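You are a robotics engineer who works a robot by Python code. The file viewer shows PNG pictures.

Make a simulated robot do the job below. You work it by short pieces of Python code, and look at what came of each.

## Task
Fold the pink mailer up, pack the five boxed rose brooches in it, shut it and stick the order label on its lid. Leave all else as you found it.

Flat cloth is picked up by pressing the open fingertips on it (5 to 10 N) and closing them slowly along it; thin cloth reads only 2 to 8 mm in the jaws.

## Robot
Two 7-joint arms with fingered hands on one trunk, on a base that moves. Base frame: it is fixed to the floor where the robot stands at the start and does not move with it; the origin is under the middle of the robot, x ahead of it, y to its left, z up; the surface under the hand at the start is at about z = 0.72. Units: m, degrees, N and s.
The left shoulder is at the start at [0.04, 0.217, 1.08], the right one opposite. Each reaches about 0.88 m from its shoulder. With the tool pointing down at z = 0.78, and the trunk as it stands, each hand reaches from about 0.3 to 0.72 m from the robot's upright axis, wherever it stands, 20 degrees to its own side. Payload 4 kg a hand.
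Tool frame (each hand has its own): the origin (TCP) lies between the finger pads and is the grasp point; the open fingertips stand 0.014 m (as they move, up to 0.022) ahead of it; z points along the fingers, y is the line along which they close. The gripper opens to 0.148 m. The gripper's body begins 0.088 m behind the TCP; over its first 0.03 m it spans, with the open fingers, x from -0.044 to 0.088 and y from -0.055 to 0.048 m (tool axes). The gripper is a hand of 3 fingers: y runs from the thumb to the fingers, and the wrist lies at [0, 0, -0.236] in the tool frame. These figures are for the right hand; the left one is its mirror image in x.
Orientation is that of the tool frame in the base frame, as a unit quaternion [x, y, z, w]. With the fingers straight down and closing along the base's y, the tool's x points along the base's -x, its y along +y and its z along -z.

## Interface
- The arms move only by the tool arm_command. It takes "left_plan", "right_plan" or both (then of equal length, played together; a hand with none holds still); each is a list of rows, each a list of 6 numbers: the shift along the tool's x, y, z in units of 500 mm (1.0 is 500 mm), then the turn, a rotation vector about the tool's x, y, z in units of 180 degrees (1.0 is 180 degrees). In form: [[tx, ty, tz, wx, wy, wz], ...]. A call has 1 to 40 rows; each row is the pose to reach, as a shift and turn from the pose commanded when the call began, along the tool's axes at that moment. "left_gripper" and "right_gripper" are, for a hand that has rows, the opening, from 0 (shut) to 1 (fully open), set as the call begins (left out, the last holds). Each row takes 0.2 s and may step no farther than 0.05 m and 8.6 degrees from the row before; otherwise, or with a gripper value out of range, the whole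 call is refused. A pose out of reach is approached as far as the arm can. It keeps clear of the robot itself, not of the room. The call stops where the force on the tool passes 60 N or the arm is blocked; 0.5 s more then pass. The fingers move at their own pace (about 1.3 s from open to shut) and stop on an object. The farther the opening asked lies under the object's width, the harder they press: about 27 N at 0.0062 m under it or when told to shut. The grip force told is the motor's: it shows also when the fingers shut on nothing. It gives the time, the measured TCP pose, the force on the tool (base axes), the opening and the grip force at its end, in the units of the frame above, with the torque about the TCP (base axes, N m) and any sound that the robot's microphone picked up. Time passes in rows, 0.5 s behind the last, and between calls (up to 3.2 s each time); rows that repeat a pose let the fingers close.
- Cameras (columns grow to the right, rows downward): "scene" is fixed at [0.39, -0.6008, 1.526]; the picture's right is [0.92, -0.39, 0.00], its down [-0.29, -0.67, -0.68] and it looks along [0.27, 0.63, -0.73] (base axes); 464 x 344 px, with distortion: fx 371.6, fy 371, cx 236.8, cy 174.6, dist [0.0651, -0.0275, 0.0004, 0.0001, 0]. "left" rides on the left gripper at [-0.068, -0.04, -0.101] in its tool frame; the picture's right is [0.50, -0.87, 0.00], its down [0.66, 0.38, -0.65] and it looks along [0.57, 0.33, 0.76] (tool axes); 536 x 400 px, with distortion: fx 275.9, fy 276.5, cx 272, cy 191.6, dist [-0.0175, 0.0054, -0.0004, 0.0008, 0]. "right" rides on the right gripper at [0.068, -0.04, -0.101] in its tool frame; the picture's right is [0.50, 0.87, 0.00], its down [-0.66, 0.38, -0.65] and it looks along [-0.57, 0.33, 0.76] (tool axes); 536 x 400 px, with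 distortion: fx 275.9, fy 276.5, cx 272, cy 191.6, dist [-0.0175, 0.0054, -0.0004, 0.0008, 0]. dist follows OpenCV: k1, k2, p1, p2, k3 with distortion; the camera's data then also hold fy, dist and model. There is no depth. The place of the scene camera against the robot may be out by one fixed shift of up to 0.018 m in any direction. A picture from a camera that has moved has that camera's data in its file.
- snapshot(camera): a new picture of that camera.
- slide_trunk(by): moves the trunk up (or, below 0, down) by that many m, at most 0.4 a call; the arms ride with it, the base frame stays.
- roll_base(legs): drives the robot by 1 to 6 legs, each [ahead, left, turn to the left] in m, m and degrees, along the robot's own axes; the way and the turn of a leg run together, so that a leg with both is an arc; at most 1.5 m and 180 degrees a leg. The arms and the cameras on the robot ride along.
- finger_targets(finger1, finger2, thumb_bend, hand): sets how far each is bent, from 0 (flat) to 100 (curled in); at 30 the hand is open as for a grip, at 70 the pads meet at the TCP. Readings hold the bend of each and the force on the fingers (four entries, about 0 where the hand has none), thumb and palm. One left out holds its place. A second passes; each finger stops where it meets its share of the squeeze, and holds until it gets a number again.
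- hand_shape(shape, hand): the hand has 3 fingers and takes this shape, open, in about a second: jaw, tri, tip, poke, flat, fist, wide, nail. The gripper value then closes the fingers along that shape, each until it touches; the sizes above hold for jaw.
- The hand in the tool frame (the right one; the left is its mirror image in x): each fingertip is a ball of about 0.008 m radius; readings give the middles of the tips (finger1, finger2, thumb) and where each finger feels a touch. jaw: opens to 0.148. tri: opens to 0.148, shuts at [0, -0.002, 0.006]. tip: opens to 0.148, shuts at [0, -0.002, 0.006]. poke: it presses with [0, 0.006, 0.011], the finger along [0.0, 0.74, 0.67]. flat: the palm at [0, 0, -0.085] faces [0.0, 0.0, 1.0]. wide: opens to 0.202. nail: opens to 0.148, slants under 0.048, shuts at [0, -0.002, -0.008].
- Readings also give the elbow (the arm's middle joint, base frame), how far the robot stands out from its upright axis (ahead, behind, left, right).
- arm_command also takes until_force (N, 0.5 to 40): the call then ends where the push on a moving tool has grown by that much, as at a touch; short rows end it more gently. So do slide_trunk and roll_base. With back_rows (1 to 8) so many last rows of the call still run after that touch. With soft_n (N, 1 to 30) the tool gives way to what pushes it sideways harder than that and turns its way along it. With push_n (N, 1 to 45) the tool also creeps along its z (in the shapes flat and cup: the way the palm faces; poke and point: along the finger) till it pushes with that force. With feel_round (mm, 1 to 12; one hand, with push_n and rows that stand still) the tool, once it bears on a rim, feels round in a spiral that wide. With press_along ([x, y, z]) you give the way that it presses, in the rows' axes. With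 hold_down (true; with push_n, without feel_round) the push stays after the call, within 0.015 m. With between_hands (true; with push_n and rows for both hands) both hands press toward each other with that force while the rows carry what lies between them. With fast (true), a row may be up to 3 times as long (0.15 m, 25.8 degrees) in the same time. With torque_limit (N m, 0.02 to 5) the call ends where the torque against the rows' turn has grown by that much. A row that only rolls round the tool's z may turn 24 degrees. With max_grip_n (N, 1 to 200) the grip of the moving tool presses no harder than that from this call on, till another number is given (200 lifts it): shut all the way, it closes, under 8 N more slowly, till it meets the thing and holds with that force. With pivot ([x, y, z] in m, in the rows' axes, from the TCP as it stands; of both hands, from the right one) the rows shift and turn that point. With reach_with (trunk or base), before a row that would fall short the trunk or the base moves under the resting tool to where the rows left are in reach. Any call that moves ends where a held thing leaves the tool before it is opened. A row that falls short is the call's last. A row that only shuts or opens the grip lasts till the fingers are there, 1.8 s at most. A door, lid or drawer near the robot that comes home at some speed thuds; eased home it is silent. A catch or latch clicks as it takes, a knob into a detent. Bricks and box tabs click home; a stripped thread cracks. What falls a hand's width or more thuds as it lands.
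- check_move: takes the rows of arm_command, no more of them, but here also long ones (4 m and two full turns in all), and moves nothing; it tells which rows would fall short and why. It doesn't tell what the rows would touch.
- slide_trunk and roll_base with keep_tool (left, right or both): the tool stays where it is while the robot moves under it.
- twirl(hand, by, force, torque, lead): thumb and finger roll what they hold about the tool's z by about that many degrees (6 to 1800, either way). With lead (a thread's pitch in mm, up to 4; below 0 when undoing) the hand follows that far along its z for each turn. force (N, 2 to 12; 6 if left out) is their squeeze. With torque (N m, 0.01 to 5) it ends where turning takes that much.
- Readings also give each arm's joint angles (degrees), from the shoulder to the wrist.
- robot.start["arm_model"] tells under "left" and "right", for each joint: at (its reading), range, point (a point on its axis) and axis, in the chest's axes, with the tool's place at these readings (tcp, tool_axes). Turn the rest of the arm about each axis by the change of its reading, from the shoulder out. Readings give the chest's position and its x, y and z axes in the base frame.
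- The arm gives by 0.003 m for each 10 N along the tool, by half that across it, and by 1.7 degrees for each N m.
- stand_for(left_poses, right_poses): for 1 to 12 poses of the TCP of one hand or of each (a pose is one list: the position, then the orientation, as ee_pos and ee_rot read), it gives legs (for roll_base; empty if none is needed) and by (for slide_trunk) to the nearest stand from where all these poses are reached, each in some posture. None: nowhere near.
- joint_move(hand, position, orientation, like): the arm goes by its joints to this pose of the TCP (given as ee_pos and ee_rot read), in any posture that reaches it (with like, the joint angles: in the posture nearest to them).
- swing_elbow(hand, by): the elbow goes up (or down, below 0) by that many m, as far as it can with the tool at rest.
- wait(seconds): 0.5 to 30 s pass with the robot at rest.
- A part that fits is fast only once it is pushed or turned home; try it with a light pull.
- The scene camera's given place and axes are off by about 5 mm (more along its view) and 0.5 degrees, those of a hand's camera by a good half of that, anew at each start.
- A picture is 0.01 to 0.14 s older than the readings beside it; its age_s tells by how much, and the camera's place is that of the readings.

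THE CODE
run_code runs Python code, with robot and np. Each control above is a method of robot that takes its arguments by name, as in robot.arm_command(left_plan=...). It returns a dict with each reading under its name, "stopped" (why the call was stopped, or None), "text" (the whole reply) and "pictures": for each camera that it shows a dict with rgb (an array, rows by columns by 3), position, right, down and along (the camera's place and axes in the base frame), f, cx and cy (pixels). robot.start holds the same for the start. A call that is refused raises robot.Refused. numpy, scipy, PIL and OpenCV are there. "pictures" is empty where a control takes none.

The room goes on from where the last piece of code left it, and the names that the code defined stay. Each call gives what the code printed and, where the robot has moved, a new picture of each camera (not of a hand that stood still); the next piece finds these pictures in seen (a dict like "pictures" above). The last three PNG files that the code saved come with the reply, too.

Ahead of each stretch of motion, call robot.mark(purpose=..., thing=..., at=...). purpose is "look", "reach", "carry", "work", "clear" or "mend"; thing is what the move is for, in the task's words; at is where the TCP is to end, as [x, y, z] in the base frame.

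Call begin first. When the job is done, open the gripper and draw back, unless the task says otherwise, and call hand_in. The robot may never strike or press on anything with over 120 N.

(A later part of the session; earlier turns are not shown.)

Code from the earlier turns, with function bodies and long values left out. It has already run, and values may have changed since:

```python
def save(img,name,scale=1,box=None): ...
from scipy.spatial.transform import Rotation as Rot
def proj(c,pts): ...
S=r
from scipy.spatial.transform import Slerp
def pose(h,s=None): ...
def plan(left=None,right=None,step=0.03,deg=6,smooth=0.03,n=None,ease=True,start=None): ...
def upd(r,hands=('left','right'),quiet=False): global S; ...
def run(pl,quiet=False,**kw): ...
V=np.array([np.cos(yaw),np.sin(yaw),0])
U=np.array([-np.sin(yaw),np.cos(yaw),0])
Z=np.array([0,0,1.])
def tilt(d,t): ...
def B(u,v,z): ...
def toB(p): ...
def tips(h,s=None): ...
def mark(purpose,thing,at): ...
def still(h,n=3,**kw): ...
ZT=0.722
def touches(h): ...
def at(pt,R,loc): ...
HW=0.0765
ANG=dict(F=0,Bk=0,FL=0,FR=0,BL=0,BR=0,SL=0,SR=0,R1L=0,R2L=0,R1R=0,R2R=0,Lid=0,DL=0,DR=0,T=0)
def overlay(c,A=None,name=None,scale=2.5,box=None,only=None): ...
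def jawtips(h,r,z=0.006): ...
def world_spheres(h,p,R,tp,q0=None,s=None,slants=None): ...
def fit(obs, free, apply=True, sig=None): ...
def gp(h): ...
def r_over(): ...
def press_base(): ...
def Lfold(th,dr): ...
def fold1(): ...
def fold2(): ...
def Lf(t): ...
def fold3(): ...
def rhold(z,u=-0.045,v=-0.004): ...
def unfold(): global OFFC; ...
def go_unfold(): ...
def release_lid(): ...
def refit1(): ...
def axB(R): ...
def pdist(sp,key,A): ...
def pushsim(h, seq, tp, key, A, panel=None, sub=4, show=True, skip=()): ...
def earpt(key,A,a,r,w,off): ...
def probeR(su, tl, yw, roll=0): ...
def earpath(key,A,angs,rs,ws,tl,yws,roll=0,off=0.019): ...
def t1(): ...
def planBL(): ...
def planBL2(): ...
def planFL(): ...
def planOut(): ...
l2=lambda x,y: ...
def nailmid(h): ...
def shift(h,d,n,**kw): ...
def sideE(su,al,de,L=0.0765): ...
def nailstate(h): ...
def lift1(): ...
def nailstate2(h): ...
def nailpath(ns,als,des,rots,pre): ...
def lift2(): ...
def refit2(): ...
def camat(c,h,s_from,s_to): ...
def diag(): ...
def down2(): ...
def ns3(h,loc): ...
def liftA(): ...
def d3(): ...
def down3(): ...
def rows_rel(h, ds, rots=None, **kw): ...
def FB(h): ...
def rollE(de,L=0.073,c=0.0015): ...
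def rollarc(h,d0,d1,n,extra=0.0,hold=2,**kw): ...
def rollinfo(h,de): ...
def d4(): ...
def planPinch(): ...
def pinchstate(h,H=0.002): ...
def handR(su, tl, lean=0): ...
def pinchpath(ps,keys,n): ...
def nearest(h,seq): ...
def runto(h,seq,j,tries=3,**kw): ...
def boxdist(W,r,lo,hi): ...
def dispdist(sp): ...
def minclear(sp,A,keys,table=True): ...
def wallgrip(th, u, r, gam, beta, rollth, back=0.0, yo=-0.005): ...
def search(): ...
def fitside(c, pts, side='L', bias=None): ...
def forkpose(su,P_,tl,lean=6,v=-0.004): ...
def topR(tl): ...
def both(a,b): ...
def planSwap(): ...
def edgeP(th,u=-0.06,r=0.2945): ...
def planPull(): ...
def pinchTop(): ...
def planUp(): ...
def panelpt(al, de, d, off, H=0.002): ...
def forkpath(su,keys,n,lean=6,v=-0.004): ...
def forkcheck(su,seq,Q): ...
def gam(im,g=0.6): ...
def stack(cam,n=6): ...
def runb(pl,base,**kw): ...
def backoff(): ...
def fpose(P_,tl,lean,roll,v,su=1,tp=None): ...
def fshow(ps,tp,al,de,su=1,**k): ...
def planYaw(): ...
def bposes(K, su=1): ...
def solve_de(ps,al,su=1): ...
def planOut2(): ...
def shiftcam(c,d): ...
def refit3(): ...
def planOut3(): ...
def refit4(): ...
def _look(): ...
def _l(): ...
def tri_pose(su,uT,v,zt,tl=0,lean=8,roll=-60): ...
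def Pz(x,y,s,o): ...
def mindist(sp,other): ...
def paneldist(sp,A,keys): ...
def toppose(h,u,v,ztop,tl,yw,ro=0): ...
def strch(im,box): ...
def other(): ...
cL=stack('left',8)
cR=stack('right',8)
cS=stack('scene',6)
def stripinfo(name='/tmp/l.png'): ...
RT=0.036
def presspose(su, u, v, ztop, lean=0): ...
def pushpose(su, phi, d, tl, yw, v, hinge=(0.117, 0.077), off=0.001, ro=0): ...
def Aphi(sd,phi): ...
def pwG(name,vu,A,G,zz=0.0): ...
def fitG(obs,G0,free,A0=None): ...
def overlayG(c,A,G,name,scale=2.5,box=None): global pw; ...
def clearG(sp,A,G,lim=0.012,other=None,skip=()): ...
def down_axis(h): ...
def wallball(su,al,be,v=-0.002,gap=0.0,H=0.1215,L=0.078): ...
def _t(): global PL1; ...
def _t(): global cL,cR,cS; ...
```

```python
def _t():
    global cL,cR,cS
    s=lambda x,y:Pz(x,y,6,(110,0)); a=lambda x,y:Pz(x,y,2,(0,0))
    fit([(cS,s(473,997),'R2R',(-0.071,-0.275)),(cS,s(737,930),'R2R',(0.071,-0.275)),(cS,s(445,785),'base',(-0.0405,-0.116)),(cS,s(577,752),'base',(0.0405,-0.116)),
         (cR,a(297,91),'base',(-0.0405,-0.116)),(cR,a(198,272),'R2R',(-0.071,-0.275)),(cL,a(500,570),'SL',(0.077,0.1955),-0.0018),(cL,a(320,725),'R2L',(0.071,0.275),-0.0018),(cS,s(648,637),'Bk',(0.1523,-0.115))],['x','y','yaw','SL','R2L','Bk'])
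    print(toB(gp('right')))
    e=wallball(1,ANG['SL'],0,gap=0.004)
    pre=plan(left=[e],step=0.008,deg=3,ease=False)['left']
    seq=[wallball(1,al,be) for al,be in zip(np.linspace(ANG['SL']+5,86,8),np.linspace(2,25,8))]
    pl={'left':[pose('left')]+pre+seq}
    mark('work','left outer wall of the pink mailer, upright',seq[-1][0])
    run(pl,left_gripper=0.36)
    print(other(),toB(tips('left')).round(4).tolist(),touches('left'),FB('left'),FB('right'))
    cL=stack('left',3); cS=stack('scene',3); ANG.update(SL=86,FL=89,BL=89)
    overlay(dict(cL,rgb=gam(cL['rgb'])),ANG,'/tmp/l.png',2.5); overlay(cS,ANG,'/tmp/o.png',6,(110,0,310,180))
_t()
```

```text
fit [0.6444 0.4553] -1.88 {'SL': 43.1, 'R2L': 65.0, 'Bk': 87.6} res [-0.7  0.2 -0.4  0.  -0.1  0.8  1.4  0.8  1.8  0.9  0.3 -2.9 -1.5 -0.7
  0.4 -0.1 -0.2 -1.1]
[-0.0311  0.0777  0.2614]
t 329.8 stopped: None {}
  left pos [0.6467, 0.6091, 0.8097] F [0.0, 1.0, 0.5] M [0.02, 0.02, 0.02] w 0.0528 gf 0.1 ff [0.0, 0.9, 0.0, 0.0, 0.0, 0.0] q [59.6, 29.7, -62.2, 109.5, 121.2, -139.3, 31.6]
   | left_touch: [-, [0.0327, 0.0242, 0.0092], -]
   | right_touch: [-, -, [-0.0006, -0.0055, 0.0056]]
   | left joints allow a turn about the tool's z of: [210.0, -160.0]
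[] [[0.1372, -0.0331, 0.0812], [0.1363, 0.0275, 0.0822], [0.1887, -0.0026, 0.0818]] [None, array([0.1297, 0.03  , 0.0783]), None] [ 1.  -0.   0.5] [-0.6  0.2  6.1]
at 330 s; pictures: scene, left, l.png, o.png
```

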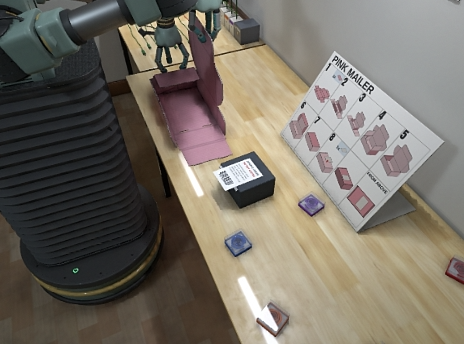

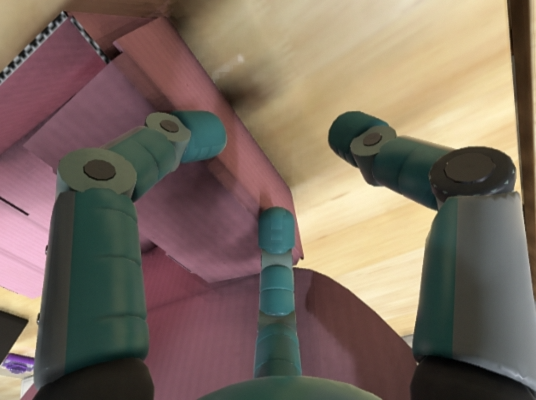

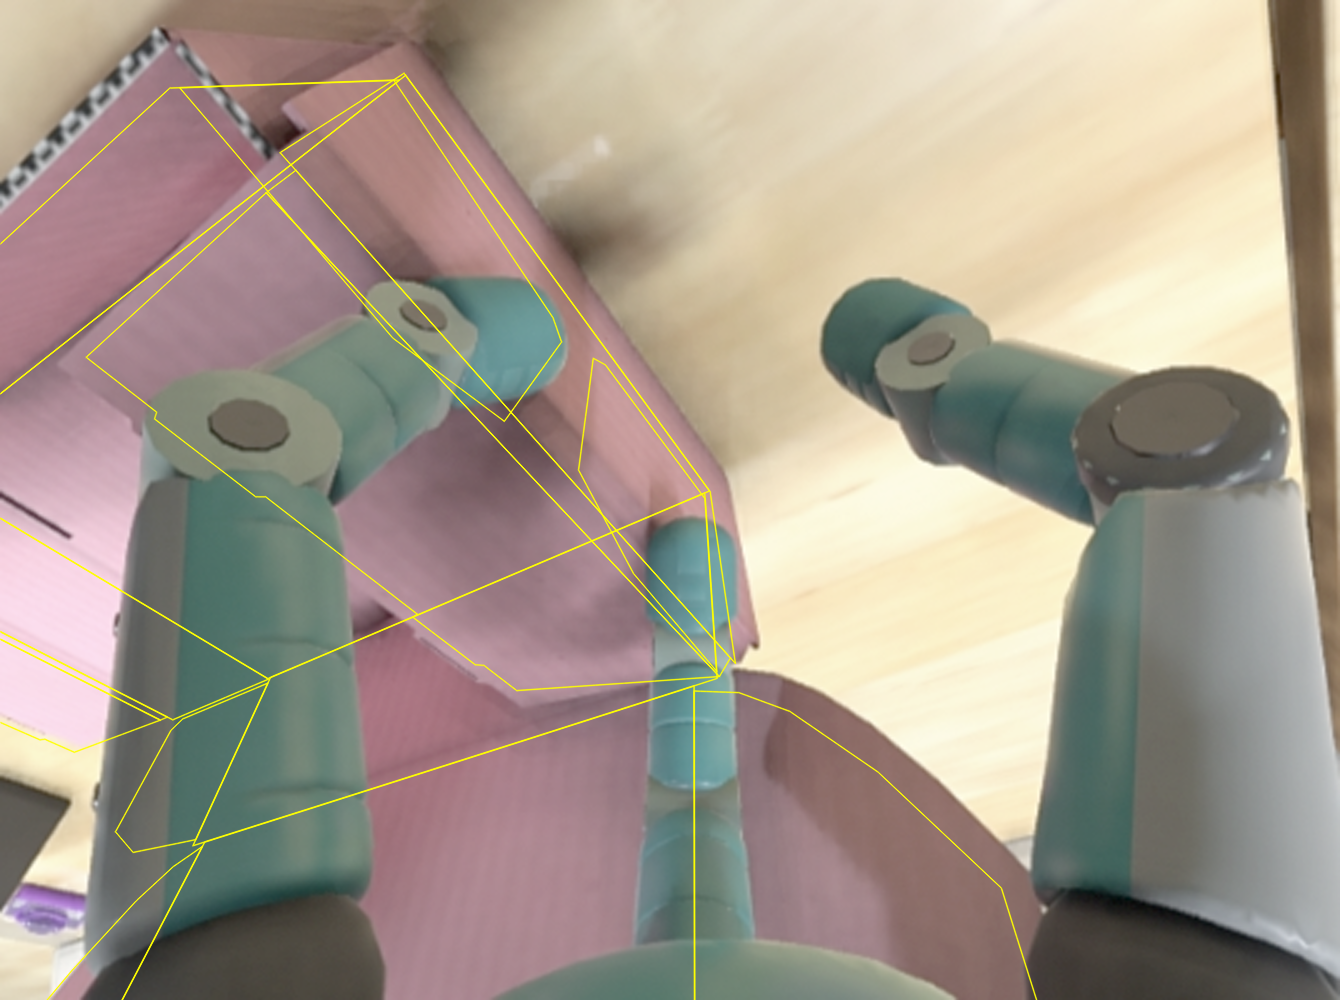

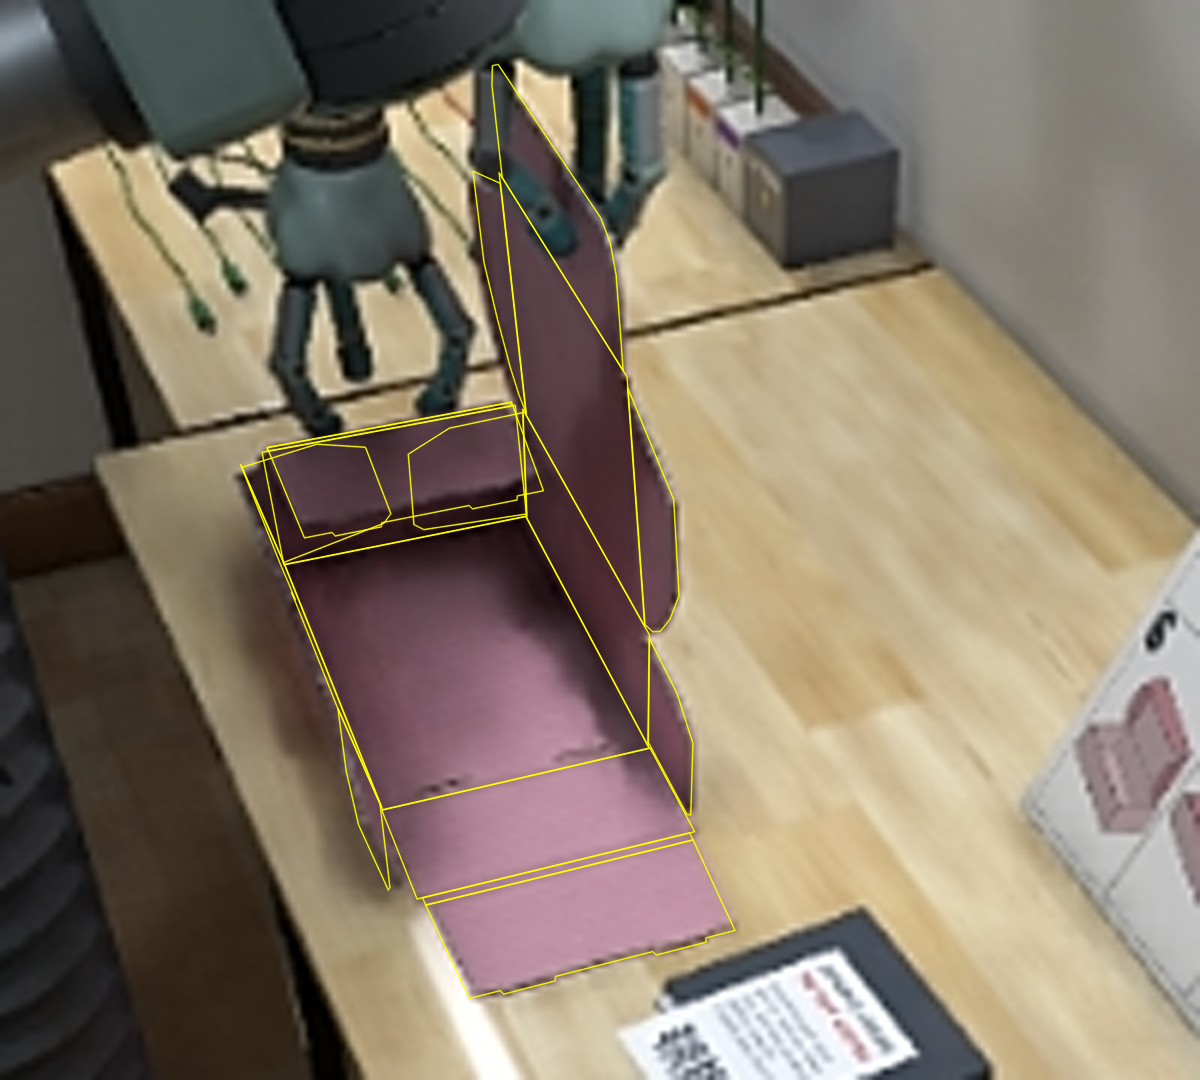

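```python
def hookpose(phi,d,r,tl,lean,ro,hinge=(0.117,0.078),vth=-0.0885):
    R=Rot.from_rotvec(U*np.radians(-lean))*probeR(-1,tl,0,ro); tp=jawtips('right',r); W=R.apply(tp); a=np.radians(phi)
    e=-U*np.sin(a)-Z*np.cos(a); n=-U*np.cos(a)+Z*np.sin(a)
    p=B(hinge[0],0,hinge[1])+d*e+0.009*n-W[0]
    p=p+V*(vth-toB(p+W[2])[1])
    return (p,R)
def _t():
    print(axB(probeR(-1,20,0,0)))
    Lp=presspose(1,0.1175,0.008,0.079); spL=world_spheres('left',*Lp,jawtips('left',RT))
    res=[]
    for r in (0.04,0.05,0.06,0.07):
        for tl in (5,12,20,28):
            for lean in (0,8,16):
                for ro in (-30,-15,0,15,30):
                    for d in (0.035,0.045,0.055):
                        m=[]
                        for phi in (0,35,70):
                            ps=hookpose(phi,d,r,tl,lean,ro); sp=world_spheres('right',*ps,jawtips('right',r)); A=dict(ANG,SL=90,F=89,Bk=85,R1L=(180-phi)/2,R2L=(180-phi)/2)
                            nm=np.array(sp[0]); k=~np.isin(nm,['f1-tip','th-tip']); s2=(list(nm[k]),sp[1][k],sp[2][k])
                            a=mindist(sp,spL); b=paneldist(s2,A,('R2L','F','Bk','Lid')); c=(sp[1][:,2]-sp[2]).min()-ZT
                            m.append((a[0]-0.006,a[1:])); m.append((b[0]+0.004,b[1:])); m.append((c,('floor',)))
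                        w=min(m,key=lambda x:x[0]); res.append((w[0],r,tl,lean,ro,d,w[1]))
    res.sort(key=lambda x:-x[0])
    for x in res[:25]: print('%.1f'%(x[0]*1000),x[1:])
_t()
```

```text
[[ 0.94  0.    0.34]
 [-0.    1.   -0.  ]
 [ 0.34  0.   -0.94]]
5.0 (0.04, 28, 0, -30, 0.035, ('f1-prox', 'f1-mid'))
3.1 (0.05, 20, 8, -30, 0.035, ('floor',))
2.5 (0.04, 20, 8, -30, 0.035, (np.str_('f1-mid'), 'R2L'))
2.4 (0.07, 12, 8, 0, 0.035, ('cam', 'f1-prox'))
2.2 (0.06, 12, 16, -30, 0.035, ('floor',))
2.0 (0.04, 20, 16, -30, 0.035, (np.str_('f1-mid'), 'R2L'))
1.8 (0.04, 28, 8, -30, 0.035, ('floor',))
1.8 (0.07, 5, 16, -30, 0.035, ('f1-prox', 'f1-tip'))
1.2 (0.05, 20, 8, 15, 0.035, ('f1-mid', 'f1-tip'))
1.1 (0.04, 20, 16, -15, 0.035, ('f1-prox', 'f1-prox'))
1.1 (0.05, 12, 16, -30, 0.035, (np.str_('f1-mid'), 'R2L'))
1.0 (0.07, 12, 0, -15, 0.035, (np.str_('th-mid'), 'F'))
1.0 (0.04, 28, 8, 30, 0.035, ('f1-mid', 'f1-tip'))
0.8 (0.06, 12, 16, 15, 0.035, ('f1-prox', 'f1-tip'))
0.3 (0.04, 20, 0, -30, 0.045, (np.str_('f1-mid'), 'R2L'))
0.2 (0.06, 5, 16, -30, 0.035, ('f1-prox', 'f1-prox'))
0.0 (0.07, 12, 8, -30, 0.035, ('f1-prox', 'f1-tip'))
0.0 (0.07, 5, 8, 0, 0.045, ('cam', 'f1-prox'))
-0.3 (0.06, 12, 8, -30, 0.035, ('f1-prox', 'f1-tip'))
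-0.4 (0.04, 28, 0, 15, 0.035, ('f1-mid', 'f1-tip'))
-0.4 (0.07, 5, 16, 0, 0.035, ('f1-prox', 'f1-tip'))
-0.6 (0.06, 12, 8, 0, 0.035, ('f1-prox', 'f1-tip'))
-0.6 (0.04, 28, 8, -15, 0.035, ('f1-prox', 'f1-tip'))
-0.6 (0.04, 20, 8, -30, 0.045, ('floor',))
-0.7 (0.06, 20, 8, 0, 0.035, ('floor',))
at 330 s; pictures: none, as the robot has not moved
```

```python
def _t():
    global cL
    f=lambda u,v,z:at(B(u,v,z),tilt(-U,0),(0,0.5*0.035,0.006))
    run({'left':[f(0.1335,0.001,0.0835),f(0.1305,0.004,0.085),f(0.1275,0.007,0.0865)]})
    print(other(),toB(tips('left')).round(4).tolist(),touches('left'),FB('left'),FB('right'))
    mark('work','top of the left wall of the pink mailer',f(0.118,0.008,0.088)[0])
    rows_rel('left',[(-0.002*i,0,0.0003*i) for i in range(1,6)]+[(-0.01,0,0.0015)]*2,push_n=4)
    print(other(),toB(tips('left')).round(4).tolist(),touches('left'),FB('left'),FB('right'))
    cL=stack('left',4); ANG.update(SL=90)
    overlay(dict(cL,rgb=gam(cL['rgb'])),ANG,'/tmp/l.png',2.5)
_t()
```

```text
t 331.0 stopped: None {}
  left pos [0.6564, 0.5998, 0.8143] F [-1.0, 1.1, 0.8] M [0.01, -0.01, 0.05] w 0.0526 gf 0.0 ff [0.2, 1.5, 0.0, 0.1, 0.0, 0.0] q [60.8, 27.9, -62.6, 106.9, 121.3, -139.3, 31.0]
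   | left_touch: [-, [0.0328, 0.0237, 0.011], -]
   | right_touch: [-, -, [-0.0004, -0.0061, 0.0043]]
   | left joints allow a turn about the tool's z of: [210.0, -160.0]
[] [[0.1282, -0.0231, 0.0858], [0.1281, 0.0365, 0.0861], [0.1797, 0.0074, 0.0864]] [None, array([0.1212, 0.0401, 0.0811]), None] [ 1.1 -1.   0.8] [-0.8  0.9  6.7]
t 333.1 stopped: None {}
  left pos [0.6578, 0.5934, 0.816] F [-1.2, 7.8, 6.0] M [0.01, 0.09, 0.09] w 0.0524 gf 0.1 ff [4.3, 6.1, 0.0, 0.0, 0.0, 0.0] q [61.4, 27.0, -63.2, 106.5, 121.0, -139.1, 31.6]
   | left_mean force: [-1.92, 8.18, 5.39]
   | left_touch: [[-0.0273, 0.022, 0.0146], [0.0298, 0.0209, 0.0136], -]
   | right_mean force: [0.2, -4.49, 6.82]
   | right_touch: [-, -, [-0.0006, -0.0052, 0.0044]]
   | left joints allow a turn about the tool's z of: [210.0, -160.0]
[] [[0.1197, -0.0205, 0.0877], [0.1228, 0.038, 0.0878], [0.1734, 0.009, 0.0882]] [array([ 0.1165, -0.0183,  0.0792]), array([0.1177, 0.0388, 0.0803]), None] [ 7.8 -1.5  6. ] [-4.6  0.1  7.5]
at 333 s; pictures: scene, left, l.png
```

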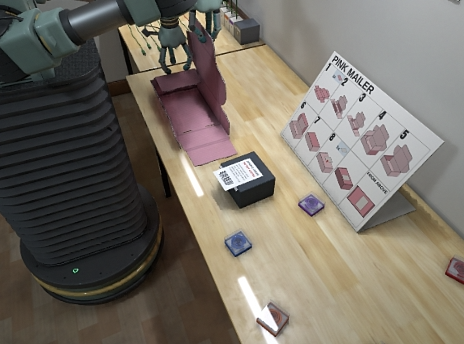

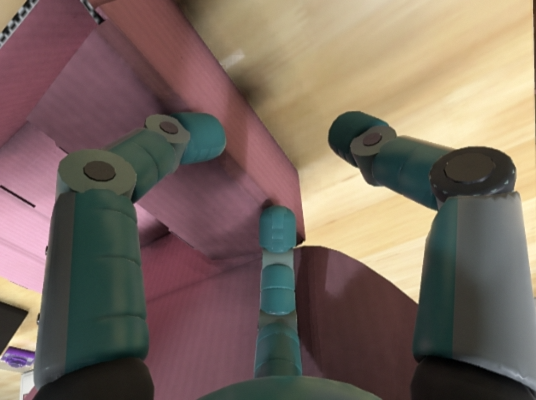

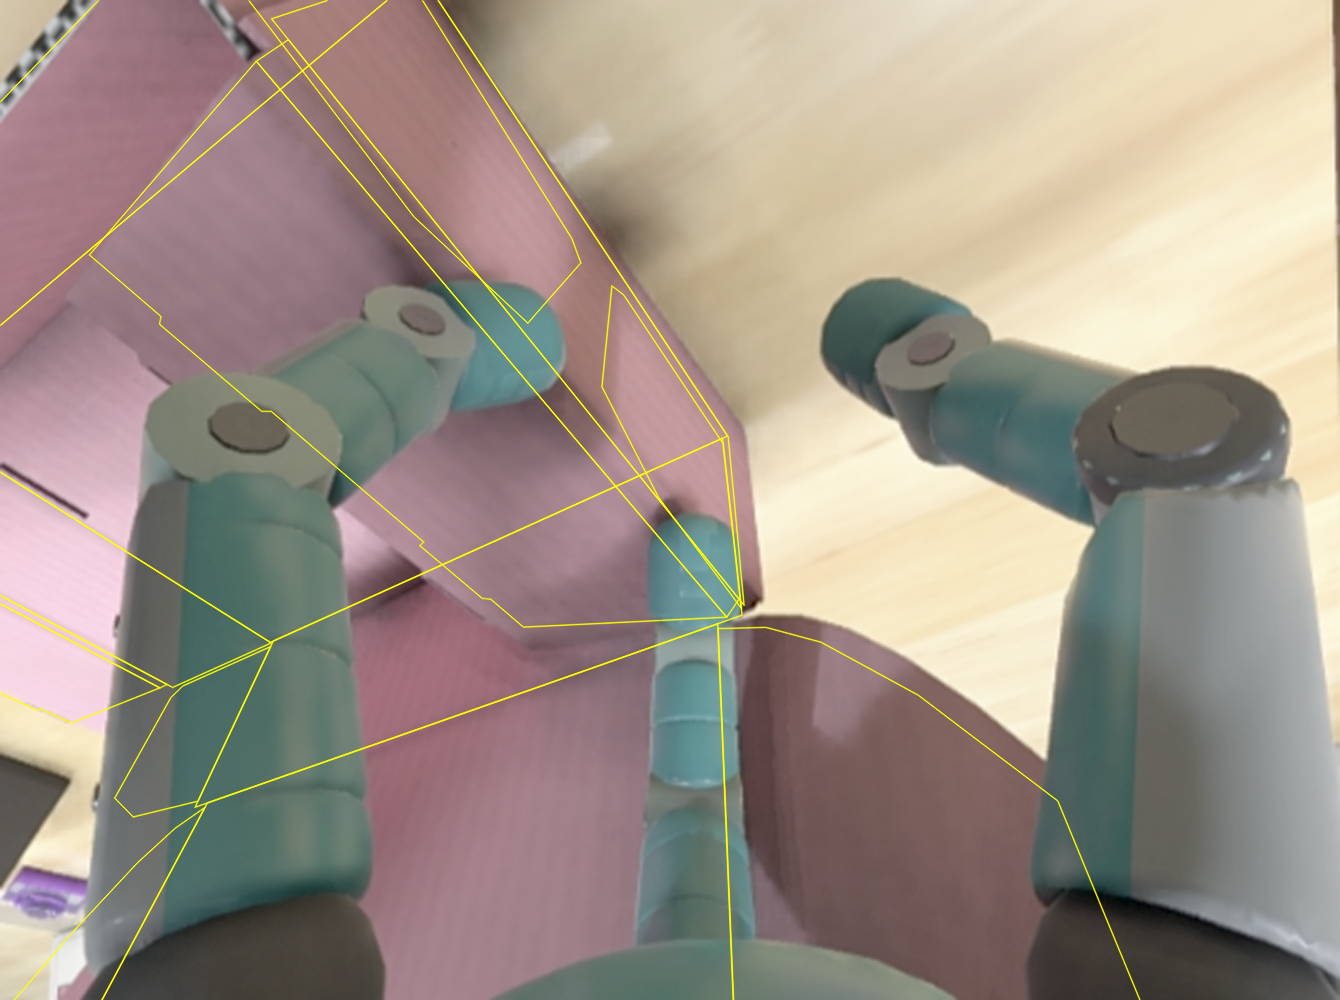

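```python
def _t():
    global cL
    rows_rel('left',[(-0.0003*i,0,0.0006*min(i,3)) for i in range(1,6)],push_n=1.5)
    print(other(),toB(tips('left')).round(4).tolist(),touches('left'),FB('left'),FB('right'))
    cL=stack('left',4)
    overlay(dict(cL,rgb=gam(cL['rgb'])),ANG,'/tmp/l.png',2.5)
_t()
```

```text
t 334.4 stopped: None {}
  left pos [0.6574, 0.5908, 0.8165] F [-0.7, 7.3, 1.6] M [0.02, 0.01, 0.21] w 0.0538 gf 0.0 ff [0.2, 7.8, 0.0, 0.0, 0.0, 0.0] q [62.0, 26.8, -63.7, 106.5, 121.3, -138.9, 32.1]
   | left_touch: [-, [0.0273, 0.0215, 0.0144], -]
   | right_touch: [-, -, [-0.0001, -0.0064, 0.0048]]
   | left joints allow a turn about the tool's z of: [220.0, -160.0]
[] [[0.1169, -0.0216, 0.088], [0.1194, 0.0381, 0.0886], [0.1708, 0.0086, 0.0887]] [None, array([0.1146, 0.036 , 0.08  ]), None] [ 7.3 -0.9  1.6] [-4.9  1.4  6.8]
at 334 s; pictures: scene, l.png
```

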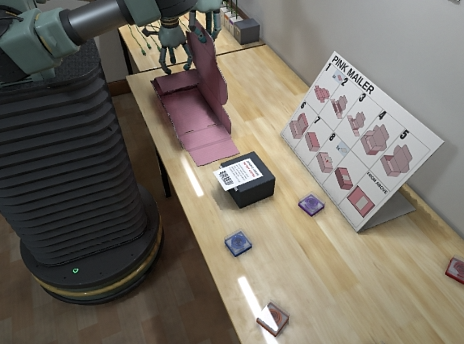

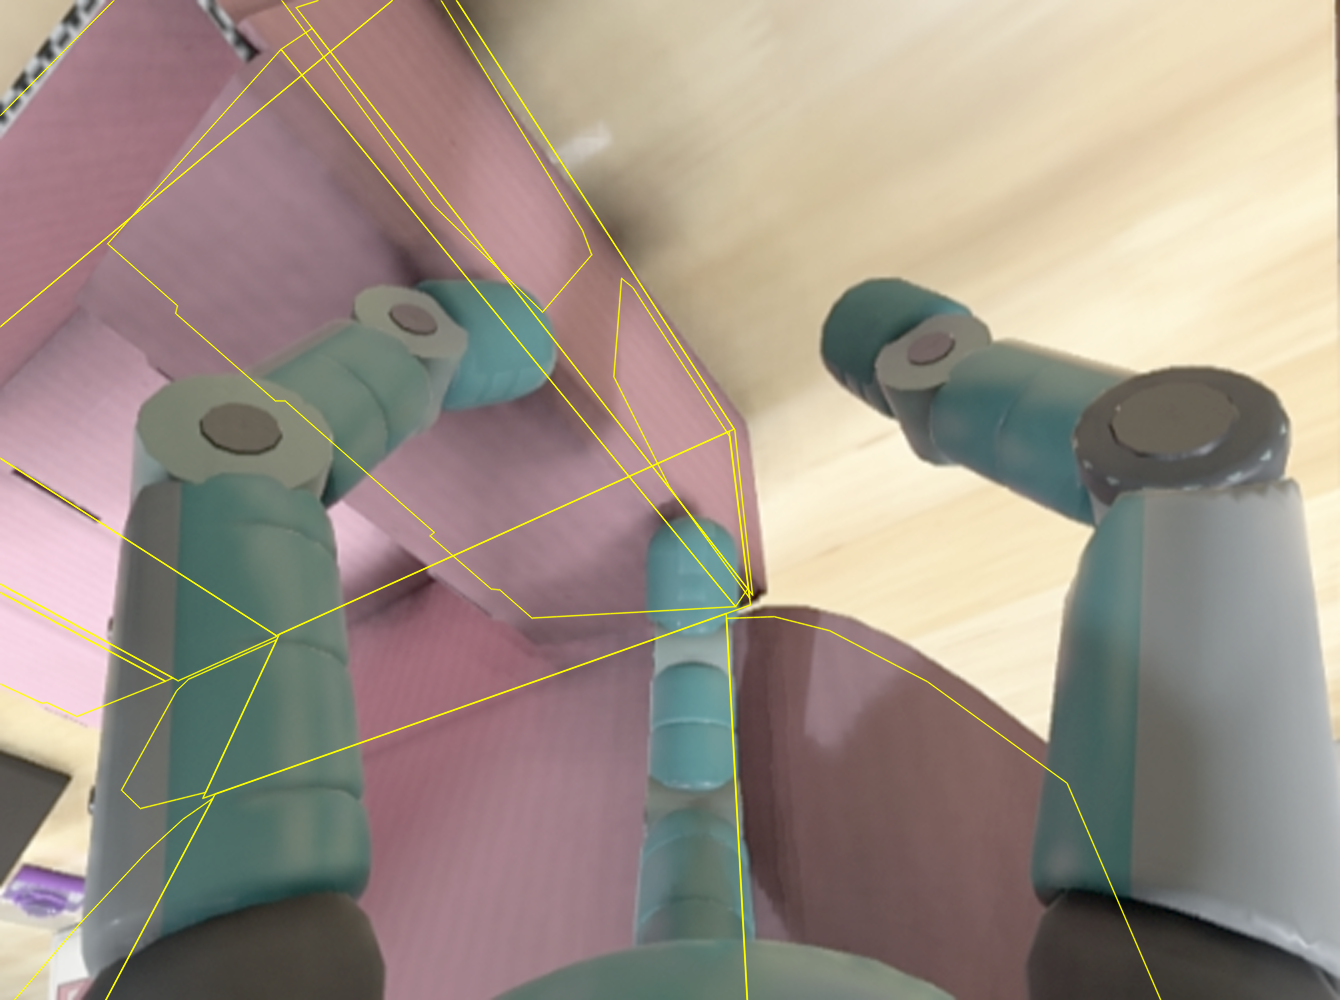

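```python
def _t():
    global cL
    rows_rel('left',[(0,0,0.0008),(0,0,0.0015),(0,0,0.0015)])
    print(other(),toB(tips('left')).round(4).tolist(),touches('left'),FB('left'),FB('right'))
    cL=stack('left',4)
    overlay(dict(cL,rgb=gam(cL['rgb'])),ANG,'/tmp/l.png',2.5)
_t()
```

```text
t 335.7 stopped: None {}
  left pos [0.6561, 0.5868, 0.8174] F [-0.4, -0.1, 1.8] M [-0.03, 0.01, 0.01] w 0.0544 gf 0.0 ff [1.7, 0.7, 0.0, 0.0, 0.0, 0.1] q [62.0, 26.6, -63.6, 106.7, 121.6, -138.7, 31.8]
   | left_touch: [[-0.0303, 0.0143, 0.0144], [0.034, 0.0237, 0.0156], -]
   | right_touch: [-, -, [0.0002, -0.0064, 0.0049]]
   | left joints allow a turn about the tool's z of: [220.0, -160.0]
[] [[0.1161, -0.0221, 0.0894], [0.106, 0.0383, 0.089], [0.1667, 0.0077, 0.0893]] [array([ 0.1176, -0.023 ,  0.081 ]), array([0.108 , 0.0413, 0.0798]), None] [-0.1 -0.4  1.8] [-3.3 -0.6  6.9]
at 336 s; pictures: scene, left, l.png
```

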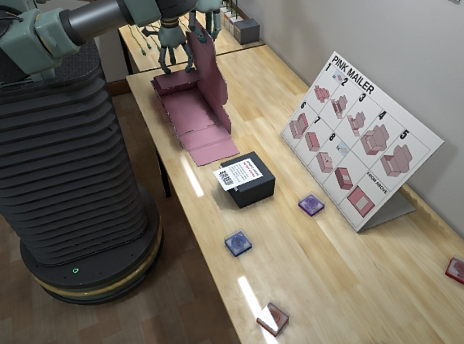

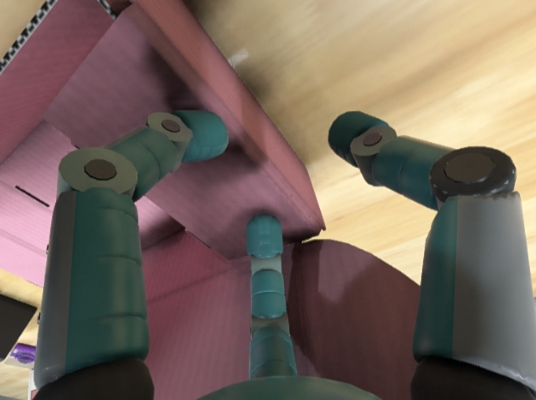

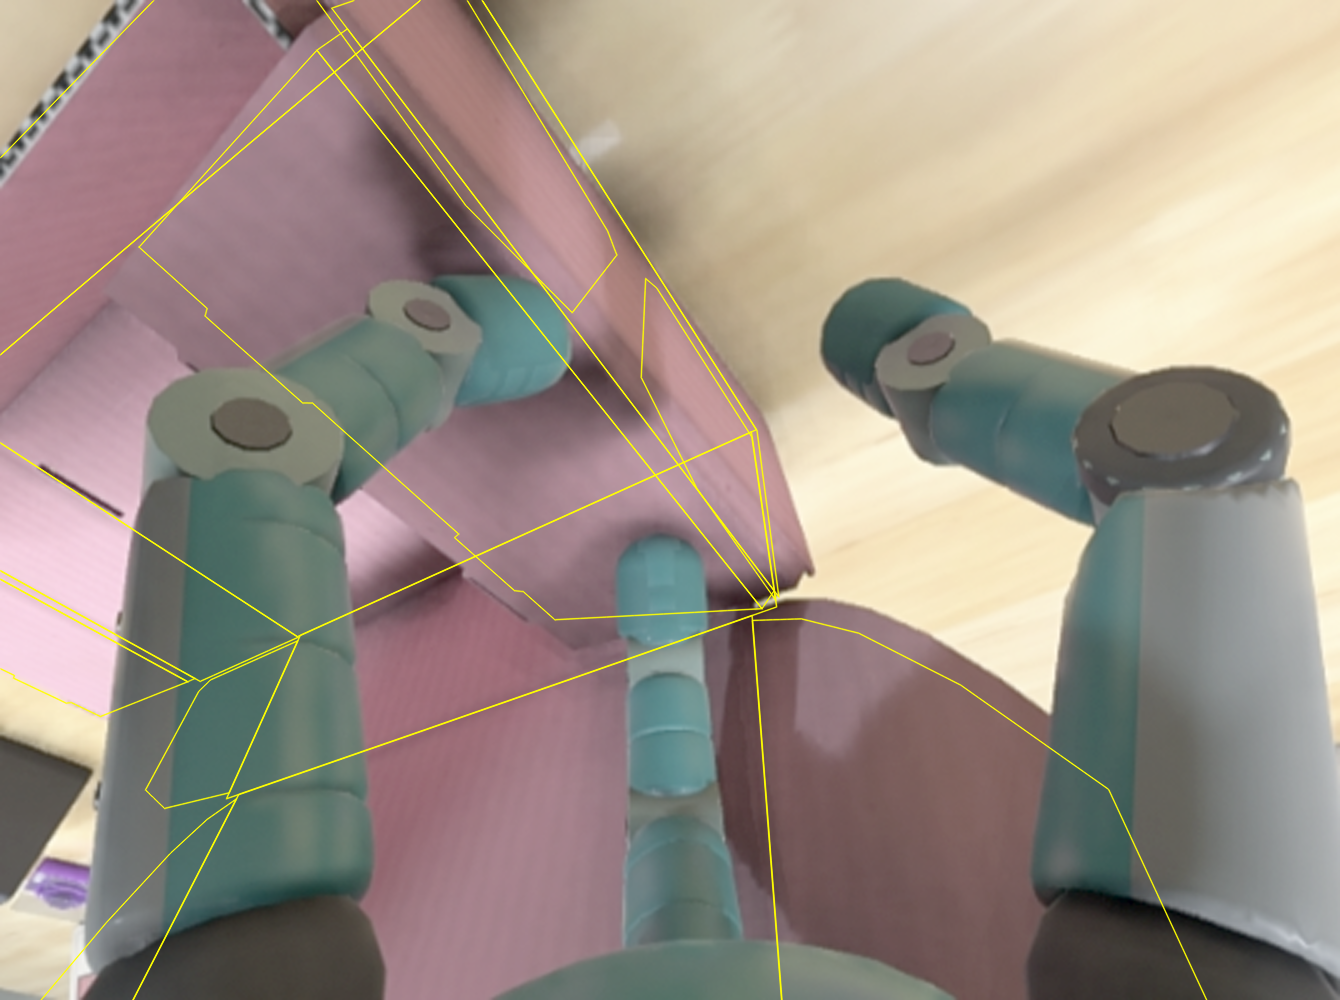

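```python
def _t():
    global cL
    print(S['left_fingertips'])
    p,R=pose('left'); c=tips('left')[:2].mean(0)
    def f(du,dz,a): D=Rot.from_euler('z',a,degrees=True); return (c+D.apply(p-c)+U*du+Z*dz,D*R)
    run({'left':[f(0.001,0.003,0.5),f(0.0045,0.0035,2),f(0.0055,0.001,2),f(0.0055,0.0,2)]})
    print(other(),toB(tips('left')).round(4).tolist(),touches('left'),FB('left'),FB('right'),S['left_fingertips'])
    cL=stack('left',4)
    save(gam(cL['rgb']),'/tmp/l.png',4,(60,0,360,290))
_t()
```

```text
[[-0.0294, 0.0158, 0.006], [0.031, 0.0257, 0.0065], [0.0002, -0.0349, 0.006]]
t 336.8 stopped: None {}
  left pos [0.6551, 0.593, 0.8188] F [-0.6, -0.2, 4.5] M [-0.09, -0.03, 0.02] w 0.053 gf 0.0 ff [2.0, 2.4, 0.0, 0.0, 0.1, 0.0] q [62.3, 27.6, -63.7, 107.1, 121.7, -137.8, 33.1]
   | left_touch: [[-0.0284, 0.0201, 0.0148], [0.0256, 0.0215, 0.0143], -]
   | right_touch: [-, -, [-0.0006, -0.0057, 0.0049]]
   | left joints allow a turn about the tool's z of: [220.0, -150.0]
[] [[0.1203, -0.0235, 0.09], [0.1219, 0.0362, 0.0914], [0.1728, 0.0052, 0.0906]] [array([ 0.1169, -0.0216,  0.0822]), array([0.1172, 0.0325, 0.0826]), None] [-0.2 -0.6  4.5] [-3.7 -0.1  6.3] [[-0.0302, 0.0167, 0.007], [0.0295, 0.017, 0.0054], [0.0002, -0.0349, 0.006]]
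at 337 s; pictures: scene, left, l.png
```

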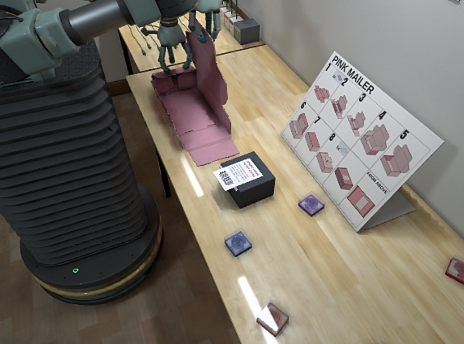

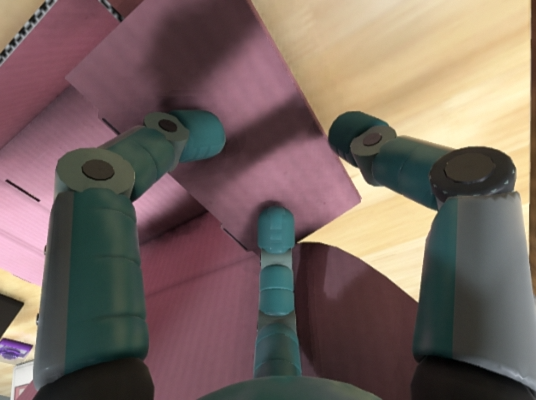

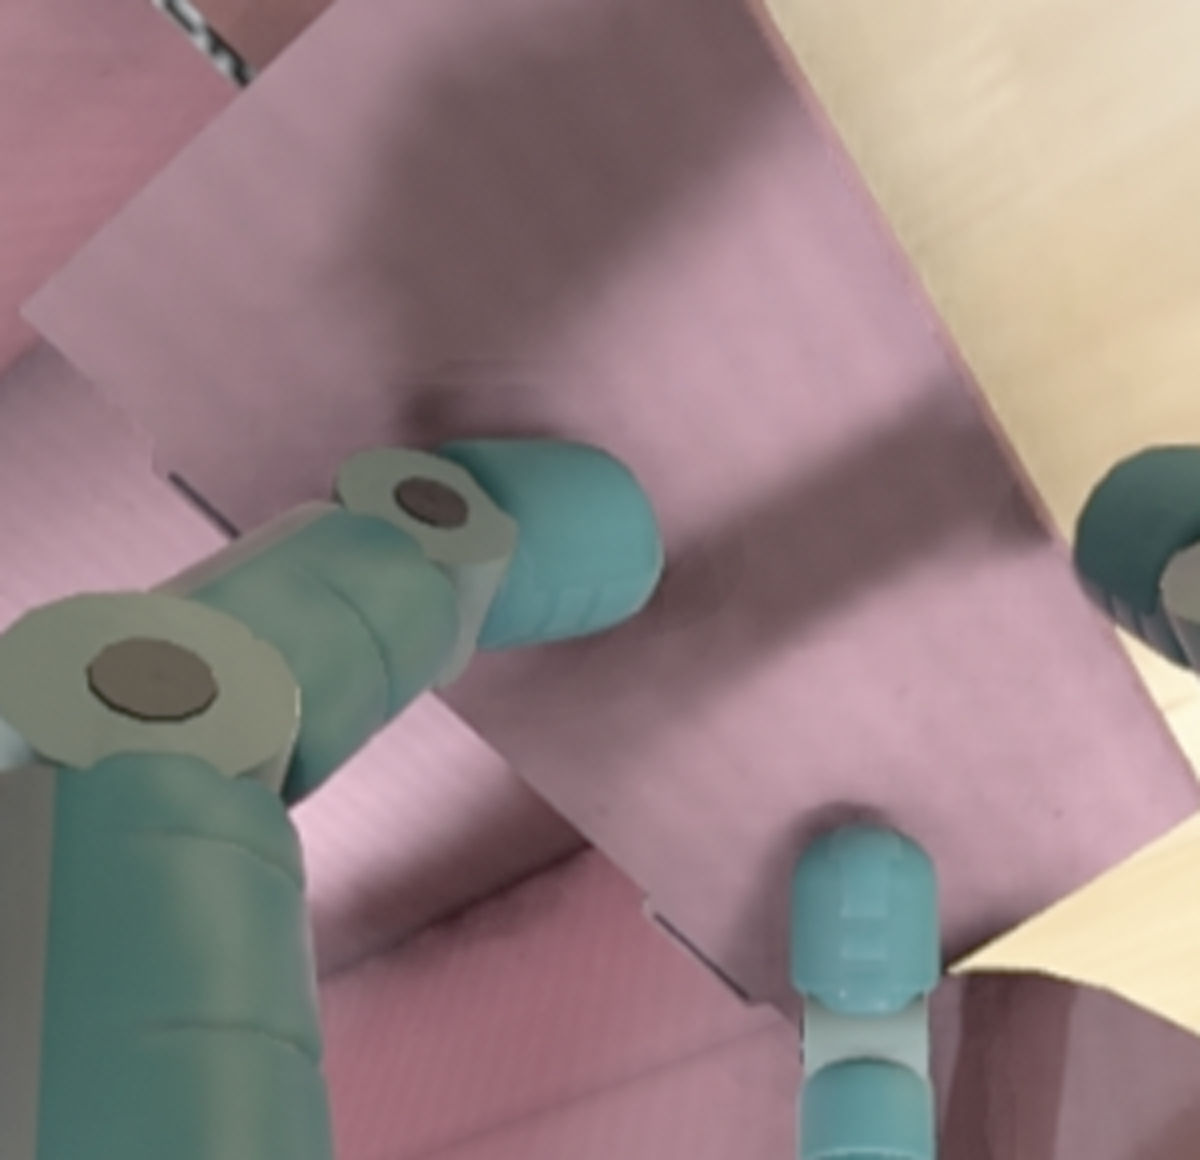

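```python
cS=stack('scene',4); cR=stack('right',3)
overlay(cS,ANG,'/tmp/o.png',6,(110,0,310,180)); save(gam(cL['rgb']),'/tmp/l.png',2.5); save(gam(cR['rgb']),'/tmp/r.png',5,(40,0,280,170))
def _t():
    p,R=pose('left'); print(proj(cL,tips('left')).round(1)*2.5+0.75, R.inv().apply(np.array(cL['position'])-p).round(4))
_t()
```

```text
[[511.5  345.75]
 [678.5  552.75]
 [848.25 350.5 ]] [-0.069  -0.0403 -0.1015]
at 337 s; pictures: o.png, l.png, r.png
```

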